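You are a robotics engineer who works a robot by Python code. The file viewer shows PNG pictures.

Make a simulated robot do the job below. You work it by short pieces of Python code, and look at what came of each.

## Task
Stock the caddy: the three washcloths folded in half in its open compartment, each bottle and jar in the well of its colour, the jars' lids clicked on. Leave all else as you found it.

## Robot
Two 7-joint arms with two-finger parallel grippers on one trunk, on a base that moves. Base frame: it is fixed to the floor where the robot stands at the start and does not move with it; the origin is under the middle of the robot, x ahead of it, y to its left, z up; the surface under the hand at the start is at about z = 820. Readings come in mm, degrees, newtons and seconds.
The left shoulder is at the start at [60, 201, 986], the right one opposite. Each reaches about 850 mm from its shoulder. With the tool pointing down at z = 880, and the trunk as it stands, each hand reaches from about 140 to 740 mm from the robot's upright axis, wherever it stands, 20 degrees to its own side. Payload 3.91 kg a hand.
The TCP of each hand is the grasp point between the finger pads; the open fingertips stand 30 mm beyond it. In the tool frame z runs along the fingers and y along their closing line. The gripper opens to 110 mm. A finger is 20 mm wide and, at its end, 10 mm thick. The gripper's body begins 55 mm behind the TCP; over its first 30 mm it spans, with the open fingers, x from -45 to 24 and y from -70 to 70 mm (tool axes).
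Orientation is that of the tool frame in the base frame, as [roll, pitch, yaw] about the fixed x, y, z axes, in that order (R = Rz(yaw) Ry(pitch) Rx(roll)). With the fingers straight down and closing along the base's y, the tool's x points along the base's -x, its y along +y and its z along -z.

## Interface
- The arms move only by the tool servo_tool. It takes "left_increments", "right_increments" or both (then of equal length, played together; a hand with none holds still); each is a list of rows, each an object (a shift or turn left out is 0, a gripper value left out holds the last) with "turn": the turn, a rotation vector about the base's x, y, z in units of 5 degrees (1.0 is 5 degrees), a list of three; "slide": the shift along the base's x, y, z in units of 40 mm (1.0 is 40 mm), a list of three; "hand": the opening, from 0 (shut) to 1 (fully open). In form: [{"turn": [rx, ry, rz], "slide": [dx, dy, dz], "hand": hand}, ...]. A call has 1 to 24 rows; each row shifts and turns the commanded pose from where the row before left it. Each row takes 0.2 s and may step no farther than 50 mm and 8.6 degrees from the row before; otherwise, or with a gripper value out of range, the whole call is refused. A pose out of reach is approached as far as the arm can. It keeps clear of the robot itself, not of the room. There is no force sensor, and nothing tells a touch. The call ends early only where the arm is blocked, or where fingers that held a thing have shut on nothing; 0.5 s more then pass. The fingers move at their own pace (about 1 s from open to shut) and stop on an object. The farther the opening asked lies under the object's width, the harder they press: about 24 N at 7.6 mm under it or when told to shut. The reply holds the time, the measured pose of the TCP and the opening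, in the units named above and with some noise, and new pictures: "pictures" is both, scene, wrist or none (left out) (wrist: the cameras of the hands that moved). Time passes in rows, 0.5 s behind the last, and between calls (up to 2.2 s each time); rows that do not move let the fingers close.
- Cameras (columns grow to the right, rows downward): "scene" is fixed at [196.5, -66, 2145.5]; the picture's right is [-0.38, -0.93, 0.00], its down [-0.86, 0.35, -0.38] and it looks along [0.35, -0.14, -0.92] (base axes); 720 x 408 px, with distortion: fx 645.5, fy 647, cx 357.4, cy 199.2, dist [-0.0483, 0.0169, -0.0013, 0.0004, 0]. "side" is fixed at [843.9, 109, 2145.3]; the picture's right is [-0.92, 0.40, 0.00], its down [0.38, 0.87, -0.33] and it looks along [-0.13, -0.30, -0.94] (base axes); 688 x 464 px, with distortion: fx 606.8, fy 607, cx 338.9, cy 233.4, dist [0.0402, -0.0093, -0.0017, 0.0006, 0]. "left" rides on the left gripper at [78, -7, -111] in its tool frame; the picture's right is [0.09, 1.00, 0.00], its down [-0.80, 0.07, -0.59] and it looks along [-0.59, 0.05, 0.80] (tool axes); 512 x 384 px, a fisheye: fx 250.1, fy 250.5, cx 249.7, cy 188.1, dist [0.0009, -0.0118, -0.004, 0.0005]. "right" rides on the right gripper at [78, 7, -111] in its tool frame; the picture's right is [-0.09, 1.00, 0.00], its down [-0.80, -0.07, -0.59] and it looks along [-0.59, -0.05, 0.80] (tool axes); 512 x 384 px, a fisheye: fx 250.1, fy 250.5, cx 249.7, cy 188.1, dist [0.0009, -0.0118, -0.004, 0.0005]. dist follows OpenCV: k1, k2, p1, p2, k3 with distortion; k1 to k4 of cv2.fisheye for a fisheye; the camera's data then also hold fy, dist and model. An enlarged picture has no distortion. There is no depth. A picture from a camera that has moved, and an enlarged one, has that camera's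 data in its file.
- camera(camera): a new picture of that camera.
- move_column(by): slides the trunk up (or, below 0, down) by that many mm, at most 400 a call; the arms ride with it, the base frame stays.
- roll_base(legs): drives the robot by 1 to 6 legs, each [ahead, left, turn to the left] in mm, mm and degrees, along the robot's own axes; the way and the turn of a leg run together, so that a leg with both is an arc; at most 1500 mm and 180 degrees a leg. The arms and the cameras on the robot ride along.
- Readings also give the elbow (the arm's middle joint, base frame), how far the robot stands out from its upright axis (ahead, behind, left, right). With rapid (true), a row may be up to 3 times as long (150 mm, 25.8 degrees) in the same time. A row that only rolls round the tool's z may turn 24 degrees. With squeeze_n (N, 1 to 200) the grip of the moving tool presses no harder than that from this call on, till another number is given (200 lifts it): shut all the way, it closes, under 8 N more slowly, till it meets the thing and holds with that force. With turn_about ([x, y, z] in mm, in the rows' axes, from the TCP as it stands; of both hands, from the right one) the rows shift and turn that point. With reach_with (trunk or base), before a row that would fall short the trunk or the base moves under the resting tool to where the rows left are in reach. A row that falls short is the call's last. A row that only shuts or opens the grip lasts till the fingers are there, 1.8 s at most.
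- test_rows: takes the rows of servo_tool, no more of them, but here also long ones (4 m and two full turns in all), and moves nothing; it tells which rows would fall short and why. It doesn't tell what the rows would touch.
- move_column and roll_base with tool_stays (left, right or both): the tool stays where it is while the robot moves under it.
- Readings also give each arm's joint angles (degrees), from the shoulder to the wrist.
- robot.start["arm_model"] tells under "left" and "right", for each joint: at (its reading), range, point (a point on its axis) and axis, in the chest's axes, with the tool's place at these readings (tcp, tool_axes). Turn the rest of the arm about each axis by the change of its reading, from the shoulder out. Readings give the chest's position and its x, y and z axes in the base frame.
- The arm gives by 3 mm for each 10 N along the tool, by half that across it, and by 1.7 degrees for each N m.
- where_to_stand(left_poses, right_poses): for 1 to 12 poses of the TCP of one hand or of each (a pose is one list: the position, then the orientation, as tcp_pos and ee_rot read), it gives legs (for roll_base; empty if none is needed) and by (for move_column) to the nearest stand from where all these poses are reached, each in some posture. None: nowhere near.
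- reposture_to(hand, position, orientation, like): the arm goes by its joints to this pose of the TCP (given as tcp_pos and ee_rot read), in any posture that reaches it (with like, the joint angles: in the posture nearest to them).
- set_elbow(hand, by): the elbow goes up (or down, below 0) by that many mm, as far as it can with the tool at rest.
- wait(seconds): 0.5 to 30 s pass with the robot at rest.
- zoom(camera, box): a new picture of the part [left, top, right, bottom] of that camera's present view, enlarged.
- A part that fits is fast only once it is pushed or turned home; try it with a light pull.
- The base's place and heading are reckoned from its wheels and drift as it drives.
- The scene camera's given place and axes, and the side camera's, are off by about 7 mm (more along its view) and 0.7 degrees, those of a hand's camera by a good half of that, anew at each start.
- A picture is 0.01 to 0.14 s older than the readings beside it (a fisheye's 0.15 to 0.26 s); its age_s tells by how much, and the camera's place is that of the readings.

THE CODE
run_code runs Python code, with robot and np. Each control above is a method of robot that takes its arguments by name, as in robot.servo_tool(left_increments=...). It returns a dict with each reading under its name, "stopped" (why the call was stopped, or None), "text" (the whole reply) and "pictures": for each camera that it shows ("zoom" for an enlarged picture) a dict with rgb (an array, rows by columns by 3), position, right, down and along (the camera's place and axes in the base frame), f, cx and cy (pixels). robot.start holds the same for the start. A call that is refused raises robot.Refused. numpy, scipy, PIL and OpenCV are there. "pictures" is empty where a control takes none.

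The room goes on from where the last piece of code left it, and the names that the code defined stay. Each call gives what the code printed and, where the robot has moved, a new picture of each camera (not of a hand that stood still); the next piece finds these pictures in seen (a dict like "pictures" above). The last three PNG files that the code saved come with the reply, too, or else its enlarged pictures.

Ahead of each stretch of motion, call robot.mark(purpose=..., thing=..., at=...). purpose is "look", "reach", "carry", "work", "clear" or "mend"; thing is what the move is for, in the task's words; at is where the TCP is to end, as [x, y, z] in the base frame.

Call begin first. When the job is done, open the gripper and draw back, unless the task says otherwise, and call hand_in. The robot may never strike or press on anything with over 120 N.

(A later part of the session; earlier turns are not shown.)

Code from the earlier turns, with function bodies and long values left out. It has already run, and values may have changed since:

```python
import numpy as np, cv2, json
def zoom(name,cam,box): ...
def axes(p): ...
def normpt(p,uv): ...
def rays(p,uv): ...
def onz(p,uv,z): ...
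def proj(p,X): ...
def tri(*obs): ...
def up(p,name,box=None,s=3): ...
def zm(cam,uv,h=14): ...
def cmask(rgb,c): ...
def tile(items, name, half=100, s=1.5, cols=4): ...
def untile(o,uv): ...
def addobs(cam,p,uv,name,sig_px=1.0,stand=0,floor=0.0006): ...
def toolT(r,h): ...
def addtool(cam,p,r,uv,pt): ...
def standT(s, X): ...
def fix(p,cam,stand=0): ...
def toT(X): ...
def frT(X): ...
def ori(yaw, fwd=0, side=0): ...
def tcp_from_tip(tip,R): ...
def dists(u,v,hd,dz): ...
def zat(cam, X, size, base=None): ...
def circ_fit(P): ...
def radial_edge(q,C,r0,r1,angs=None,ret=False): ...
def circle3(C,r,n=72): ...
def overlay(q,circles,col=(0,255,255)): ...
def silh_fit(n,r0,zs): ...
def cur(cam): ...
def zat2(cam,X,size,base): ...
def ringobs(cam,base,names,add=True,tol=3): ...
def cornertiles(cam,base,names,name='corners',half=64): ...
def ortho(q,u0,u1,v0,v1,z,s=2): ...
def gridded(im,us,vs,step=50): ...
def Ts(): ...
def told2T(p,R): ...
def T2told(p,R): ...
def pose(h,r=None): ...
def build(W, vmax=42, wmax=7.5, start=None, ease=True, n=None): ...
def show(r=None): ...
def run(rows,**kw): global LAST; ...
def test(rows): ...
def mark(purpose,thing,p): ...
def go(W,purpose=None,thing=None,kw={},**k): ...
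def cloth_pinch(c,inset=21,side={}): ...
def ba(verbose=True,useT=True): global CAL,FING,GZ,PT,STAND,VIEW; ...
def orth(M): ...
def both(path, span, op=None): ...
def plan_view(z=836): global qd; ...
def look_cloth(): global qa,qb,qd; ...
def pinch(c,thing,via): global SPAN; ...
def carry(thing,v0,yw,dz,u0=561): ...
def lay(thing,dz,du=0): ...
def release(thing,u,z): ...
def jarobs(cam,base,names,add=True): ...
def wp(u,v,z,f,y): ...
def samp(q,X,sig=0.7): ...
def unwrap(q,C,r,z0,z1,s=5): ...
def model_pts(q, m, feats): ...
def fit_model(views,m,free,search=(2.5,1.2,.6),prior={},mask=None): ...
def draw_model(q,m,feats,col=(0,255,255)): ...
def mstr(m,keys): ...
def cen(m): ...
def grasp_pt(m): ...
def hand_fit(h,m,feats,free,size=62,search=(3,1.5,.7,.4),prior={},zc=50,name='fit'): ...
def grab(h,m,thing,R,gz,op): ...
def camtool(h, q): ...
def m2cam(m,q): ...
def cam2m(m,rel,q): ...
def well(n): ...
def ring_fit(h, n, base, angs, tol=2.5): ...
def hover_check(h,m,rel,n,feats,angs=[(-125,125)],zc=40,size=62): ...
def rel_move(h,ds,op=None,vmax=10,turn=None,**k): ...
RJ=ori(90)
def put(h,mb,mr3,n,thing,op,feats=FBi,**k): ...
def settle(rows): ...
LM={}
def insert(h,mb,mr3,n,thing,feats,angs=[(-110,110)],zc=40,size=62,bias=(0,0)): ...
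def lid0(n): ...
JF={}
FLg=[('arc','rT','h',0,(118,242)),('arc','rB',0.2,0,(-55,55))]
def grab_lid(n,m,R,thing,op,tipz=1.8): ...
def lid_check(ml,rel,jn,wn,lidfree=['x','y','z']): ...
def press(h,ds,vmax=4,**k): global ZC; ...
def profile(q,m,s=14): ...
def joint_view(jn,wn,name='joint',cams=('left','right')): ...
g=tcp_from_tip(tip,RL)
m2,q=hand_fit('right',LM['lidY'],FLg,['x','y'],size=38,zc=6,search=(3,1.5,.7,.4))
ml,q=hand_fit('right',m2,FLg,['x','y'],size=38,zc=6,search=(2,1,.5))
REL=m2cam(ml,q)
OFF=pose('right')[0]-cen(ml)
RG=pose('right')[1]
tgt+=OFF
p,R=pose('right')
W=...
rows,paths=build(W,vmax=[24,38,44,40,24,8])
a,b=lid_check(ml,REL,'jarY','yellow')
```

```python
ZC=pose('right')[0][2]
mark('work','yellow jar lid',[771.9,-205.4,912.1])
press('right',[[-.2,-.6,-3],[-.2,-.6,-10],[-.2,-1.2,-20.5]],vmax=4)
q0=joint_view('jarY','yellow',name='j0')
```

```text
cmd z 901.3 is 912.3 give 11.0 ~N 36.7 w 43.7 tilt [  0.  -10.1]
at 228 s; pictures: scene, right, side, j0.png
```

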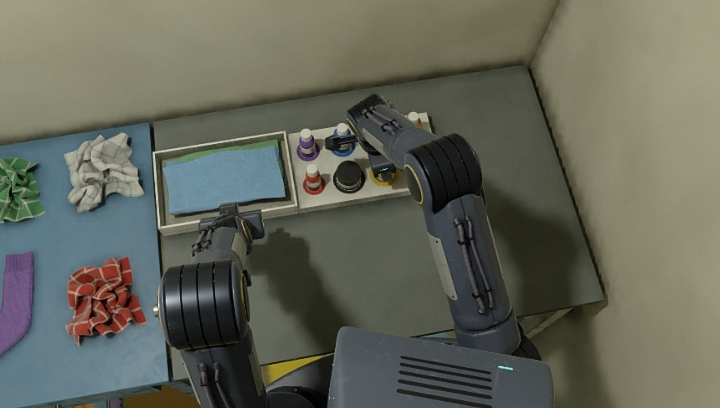

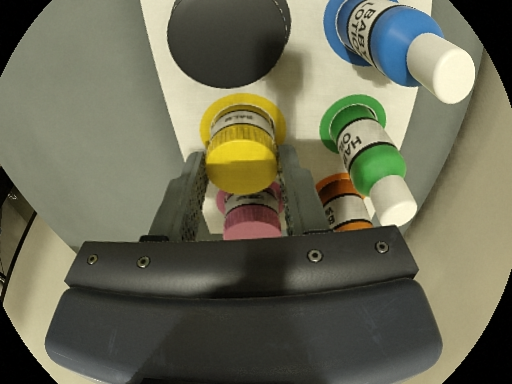

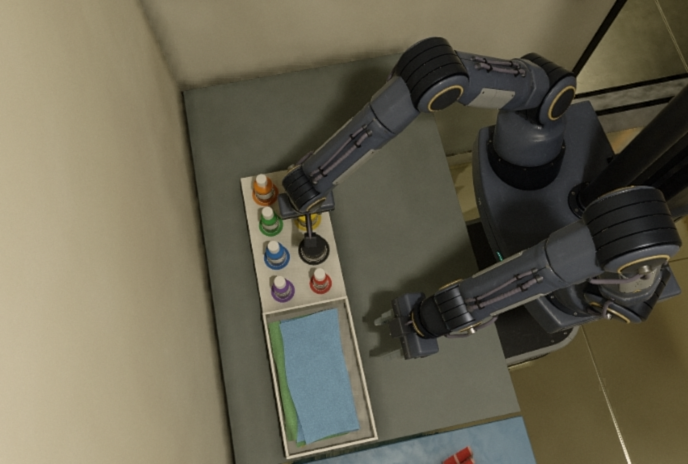

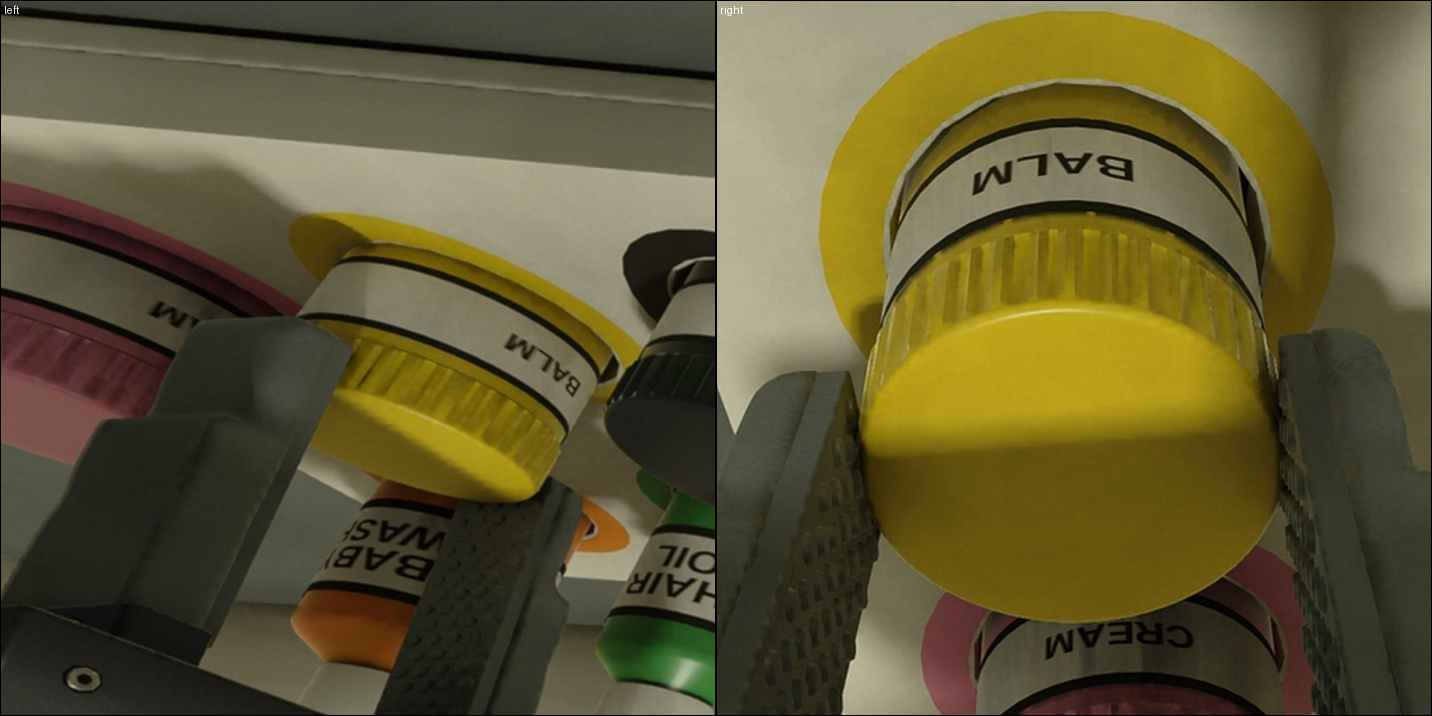

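```python
mark('work','yellow jar lid',pose('right')[0]+[0,0,5.5])
press('right',[[0,.6,11],[0,.6,16.5]],vmax=9)
q1=joint_view('jarY','yellow',name='j1')
_=tile([('pressed',q0['right'],None),('pulled',q1['right'],None),('pressed',q0['left'],None),('pulled',q1['left'],None)],'j1',half=256,s=1.2,cols=2)
```

```text
cmd z 917.8 is 917.9 give 0.1 ~N 0.3 w 43.7 tilt [ 0.  -9.8]
at 229 s; pictures: scene, right, side, j1.png
```

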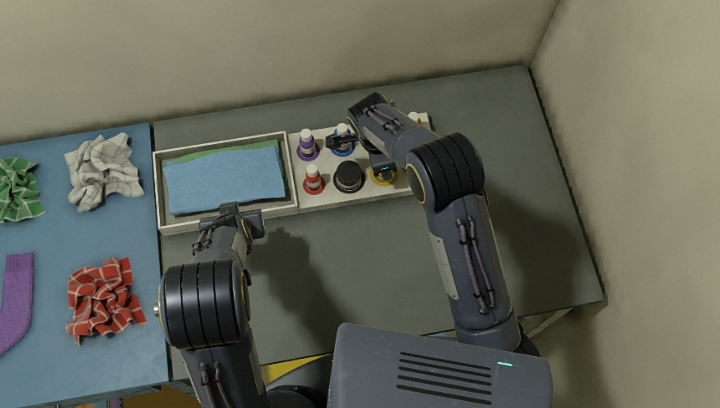

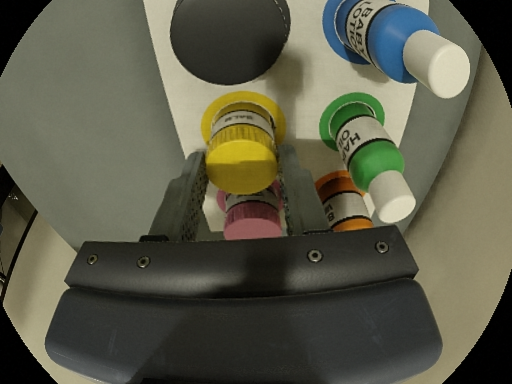

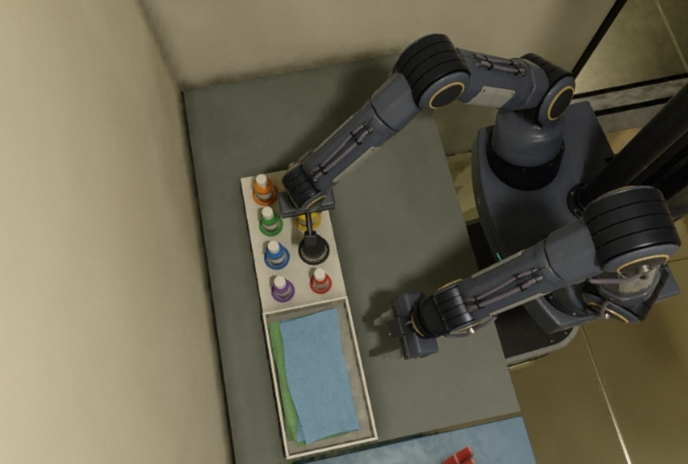

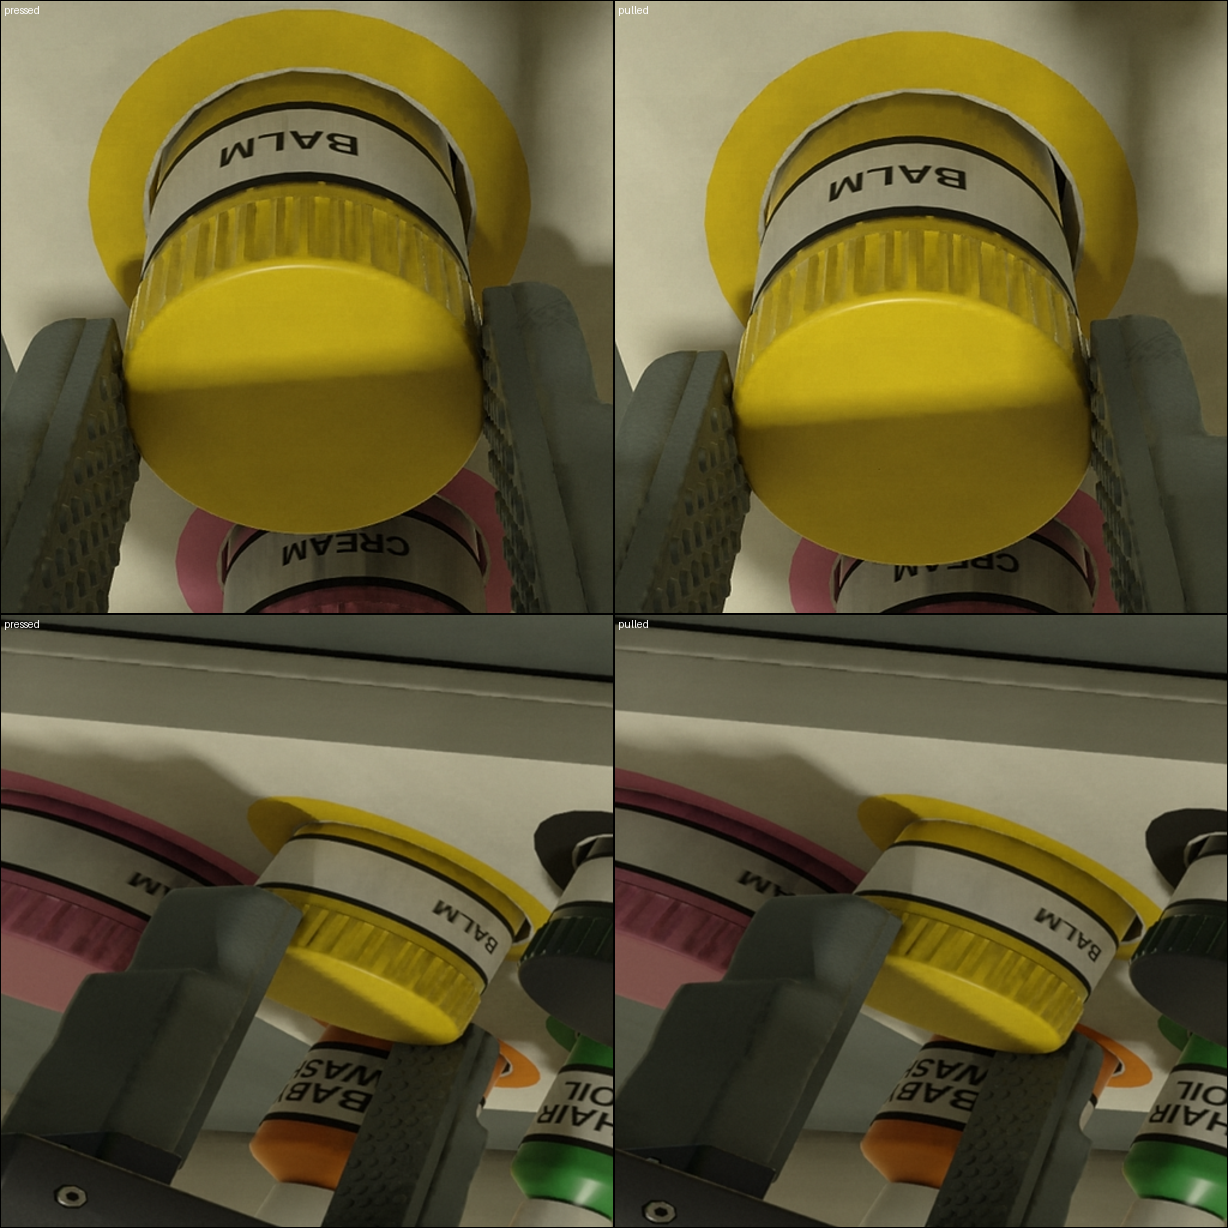

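```python
p,R=pose('right')
rows=rel_move('right',[[0,0,-5.6]],vmax=6)
rows['right']+=[{'slide':[0,0,0]},{'hand':58/110}]
mark('clear','yellow jar lid',[650,-215,1020]); run(rows); show()
p,R=pose('right')
W={'right':[(p+[0,3,26],RG,58),(p+[-25,3,68],RG,66),([650,-215,1020],RJ,100)]}
rows,paths=build(W,vmax=[20,36,42]); print(test(rows)); print(np.round(paths['right'][0],0))
assert test(rows)=='every row is in reach'
run(settle(rows)); show()
```

```text
left tcp [664.9 110.8 985.8] tip [679.8 110.9 959.8] z-axis [29.8  0.2] yaw 179.8 w 58.8 elbow [ 394.  106. 1428.] [-44.9, 32.9, -43.5, 124.6, 15.8, 2.7, -13.5]
right tcp [ 771.  -206.6  912.5] tip [ 771.  -211.8  882.9] z-axis [ 0.  -9.8] yaw 90.0 w 57.7 elbow [ 548. -225. 1330.] [-22.5, 56.3, -23.2, 82.3, -13.4, 49.7, 111.8]
t 230.0 chest z 1116.4 stopped None
every row is in reach
[[ 771. -207.  912.]
 [ 771. -205.  920.]
 [ 771. -204.  939.]
 [ 758. -204.  967.]
 [ 736. -204.  989.]
 [ 707. -207. 1005.]
 [ 669. -212. 1017.]
 [ 650. -215. 1020.]]
left tcp [665.2 110.8 985.6] tip [680.2 110.9 959.6] z-axis [29.8  0.2] yaw 179.8 w 58.8 elbow [ 395.  106. 1427.] [-44.8, 33.0, -43.4, 124.4, 15.8, 2.7, -13.5]
right tcp [ 650.8 -213.9 1020.2] tip [ 650.9 -214.1  990.2] z-axis [ 0.2 -0.3] yaw 90.2 w 100.0 elbow [ 425. -299. 1426.] [-31.2, 27.2, -24.3, 108.7, -12.3, 49.9, 111.3]
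t 232.0 chest z 1116.4 stopped None
at 232 s; pictures: scene, right, side
```

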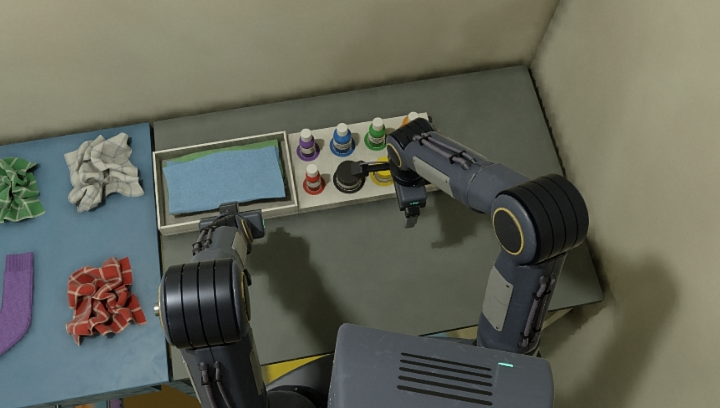

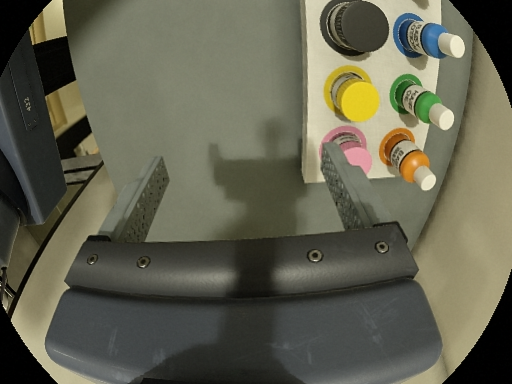

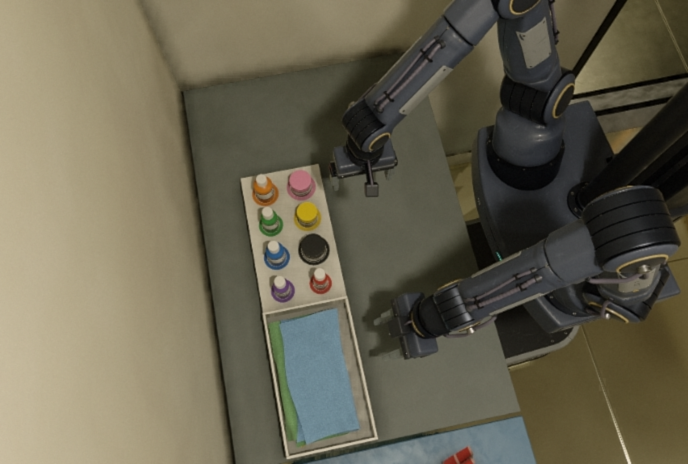

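```python
from PIL import Image
z1=robot.zoom(camera='side',box=[225,155,365,315])['pictures']['zoom']['rgb']
z2=robot.zoom(camera='side',box=[240,290,410,464])['pictures']['zoom']['rgb']
z3=robot.zoom(camera='scene',box=[145,110,315,245])['pictures']['zoom']['rgb']
z4=robot.zoom(camera='right',box=[300,0,480,200])['pictures']['zoom']['rgb']
def rs(a,H=640): return cv2.resize(a,(int(a.shape[1]*H/a.shape[0]),H),interpolation=cv2.INTER_CUBIC)
Image.fromarray(np.hstack([rs(z1),rs(z4)])).save('f1.png')
Image.fromarray(np.hstack([rs(z2),rs(z3)])).save('f2.png')
s0=robot.start['pictures']; 
a=np.vstack([s0['scene']['rgb'],cur('scene')['rgb']]); b=np.vstack([s0['side']['rgb'],cur('side')['rgb']]) if 'side' in s0 else None
Image.fromarray(np.hstack([rs(a,928),b]) if b is not None else a).save('f3.png')
```

```text
at 232 s; pictures: f1.png, f3.png
```

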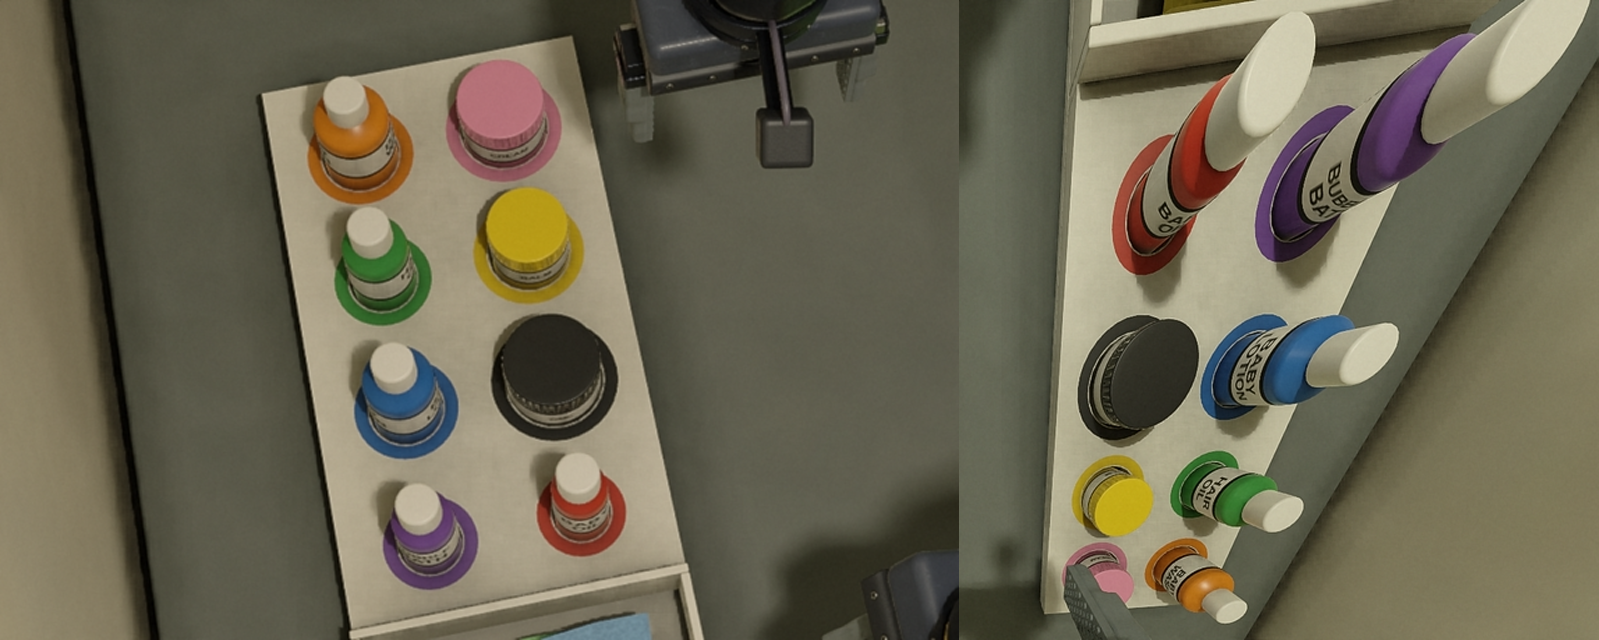

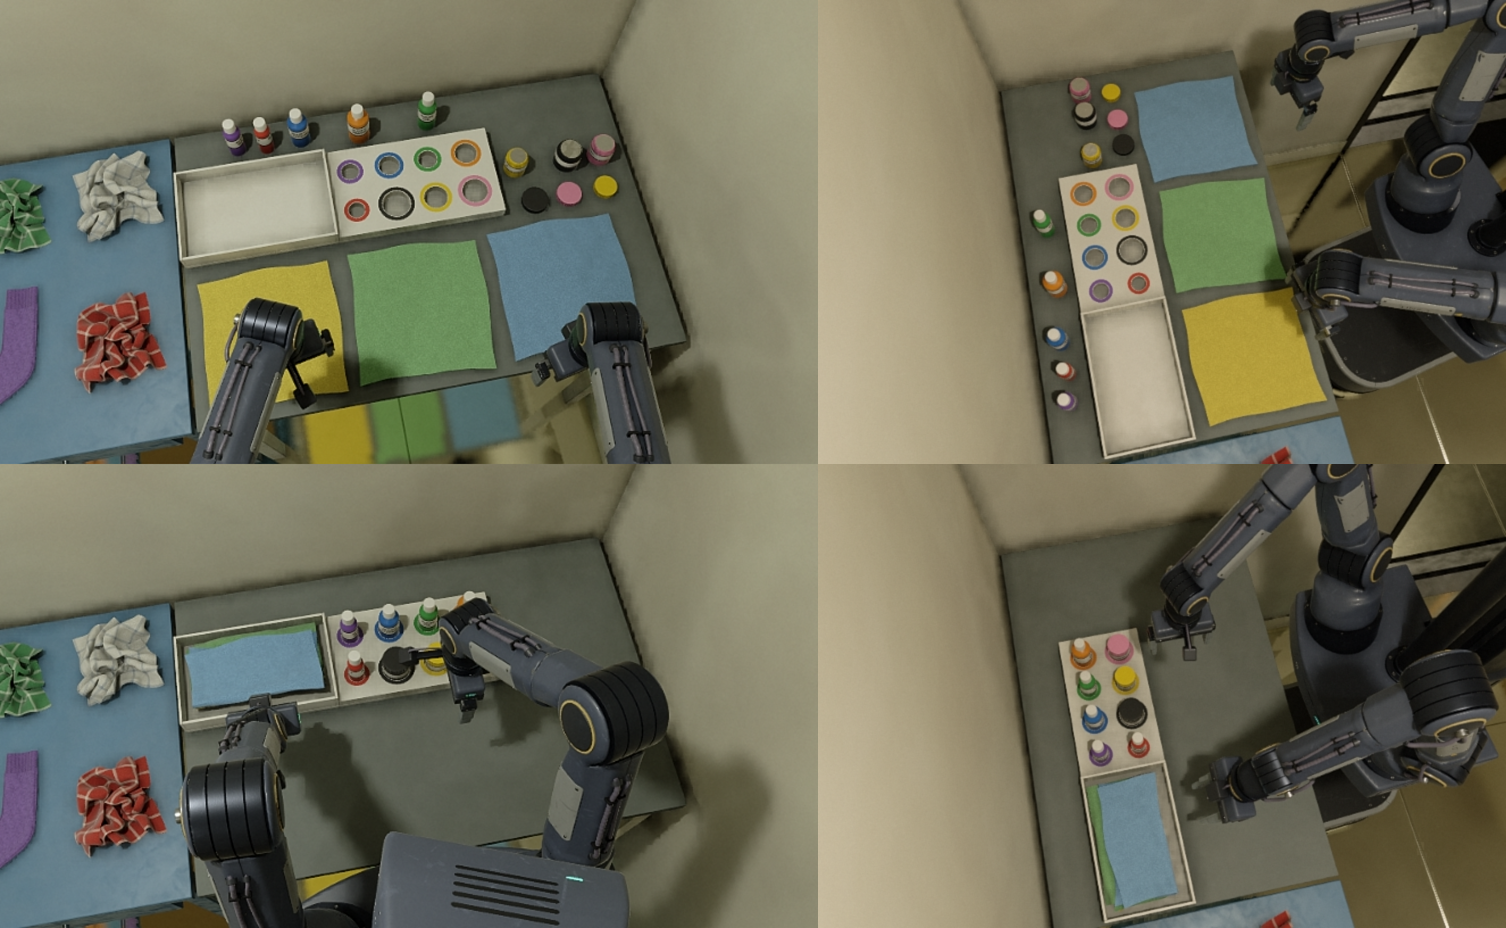

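```python
zl=robot.zoom(camera='left',box=[90,0,430,260])['pictures']['zoom']['rgb']
Image.fromarray(np.hstack([rs(z2),rs(z3)])).save('g1.png')
Image.fromarray(np.hstack([rs(cur('left')['rgb']),rs(zl)])).save('g2.png')
```

```text
at 232 s; pictures: g2.png
```

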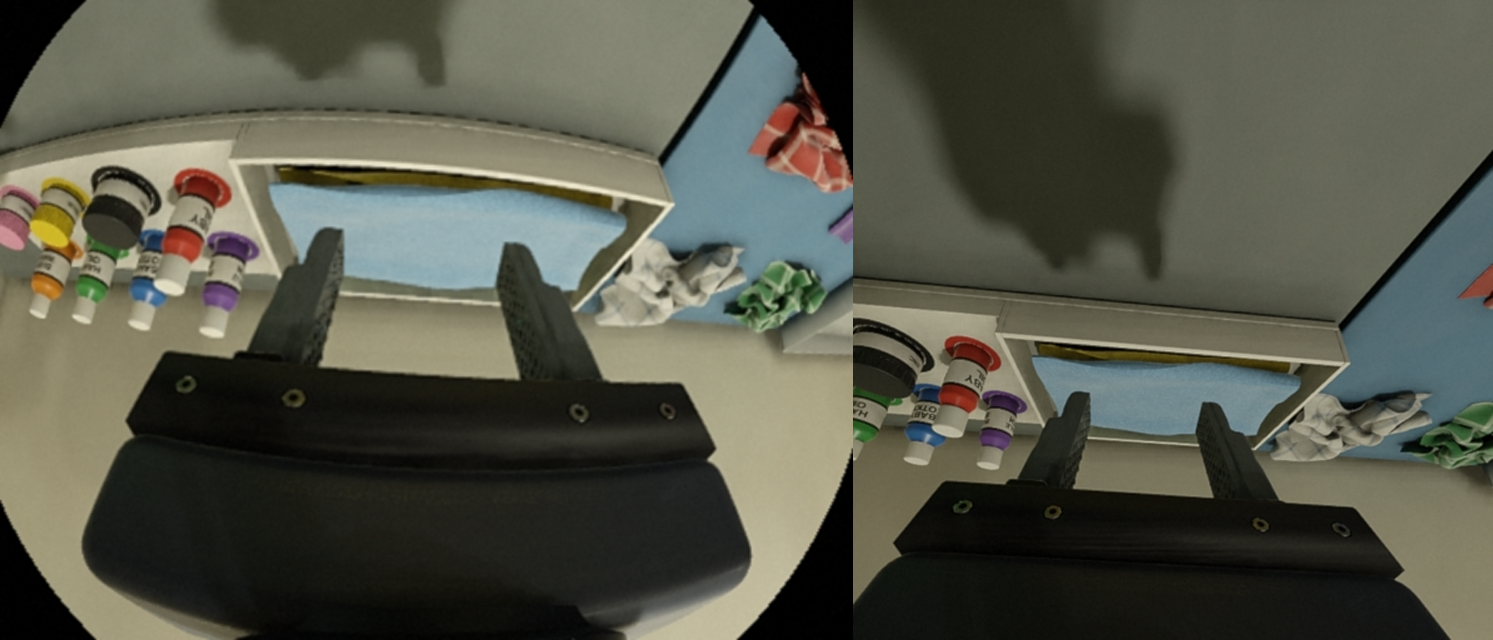

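```python
Image.fromarray(rs(z2,800)).save('h1.png'); Image.fromarray(rs(z3,700)).save('h2.png')
```

```text
at 232 s; pictures: h1.png, h2.png
```

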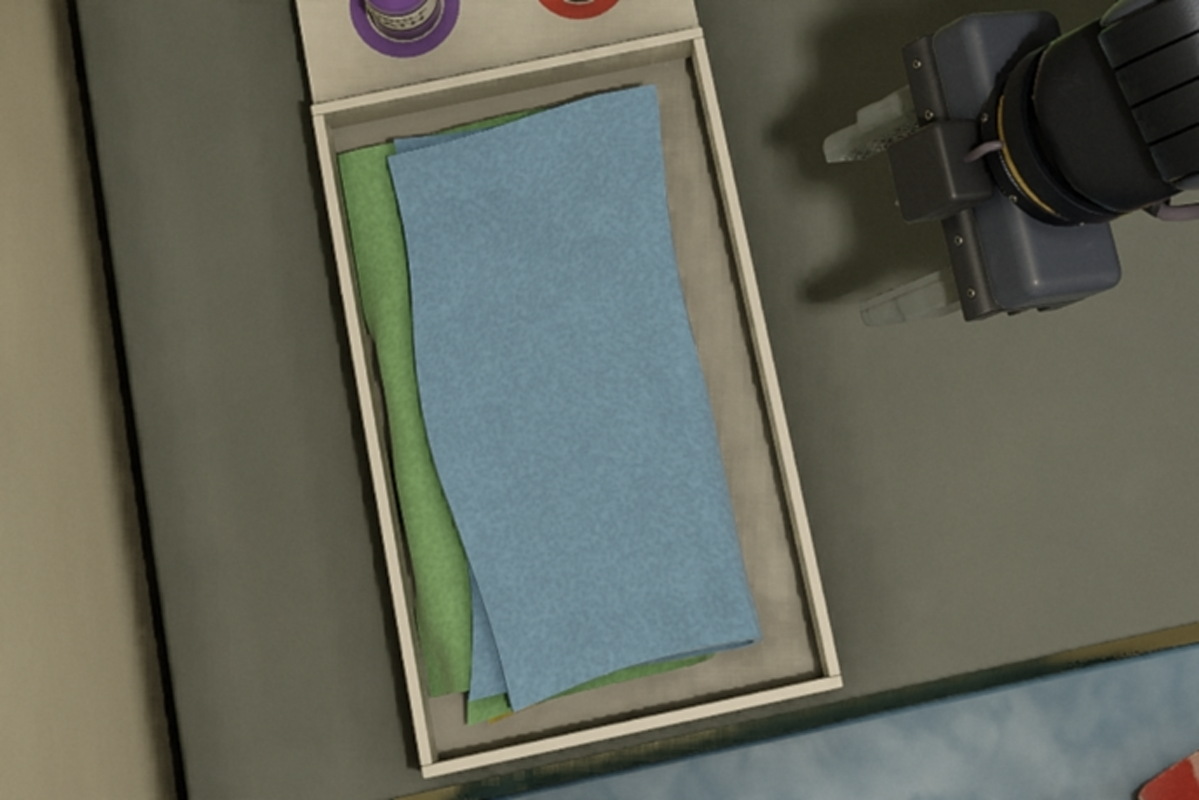

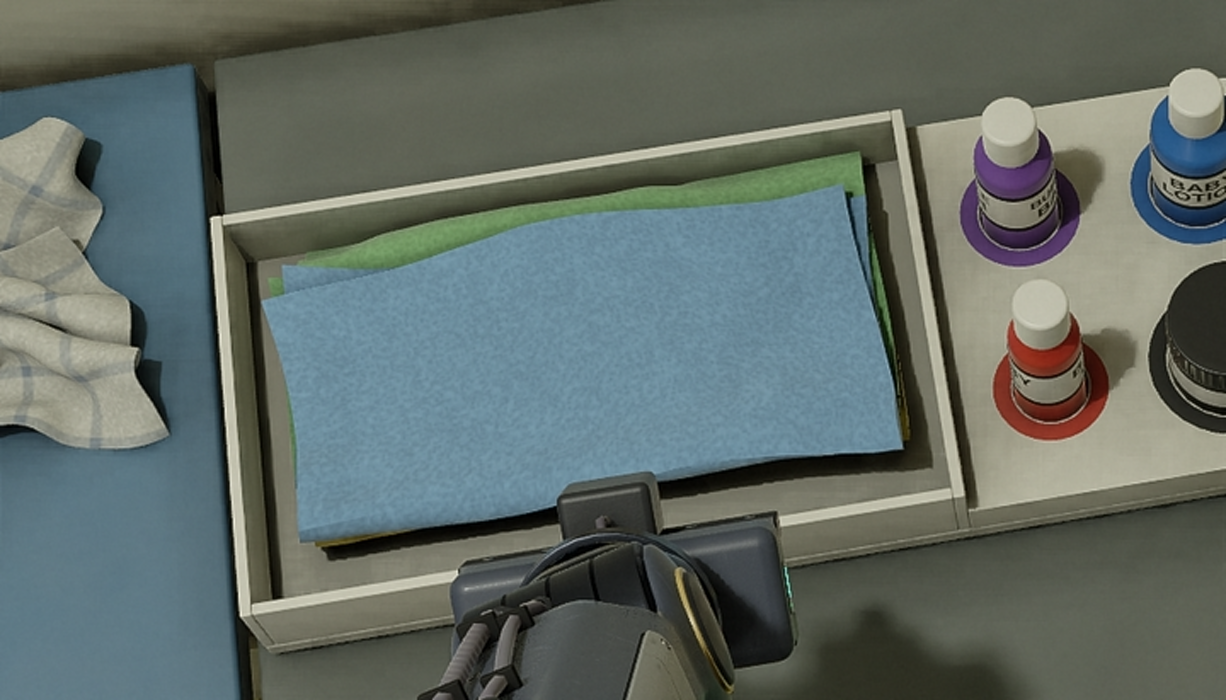

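Request:
hand_in()

```text
Handed in.
```

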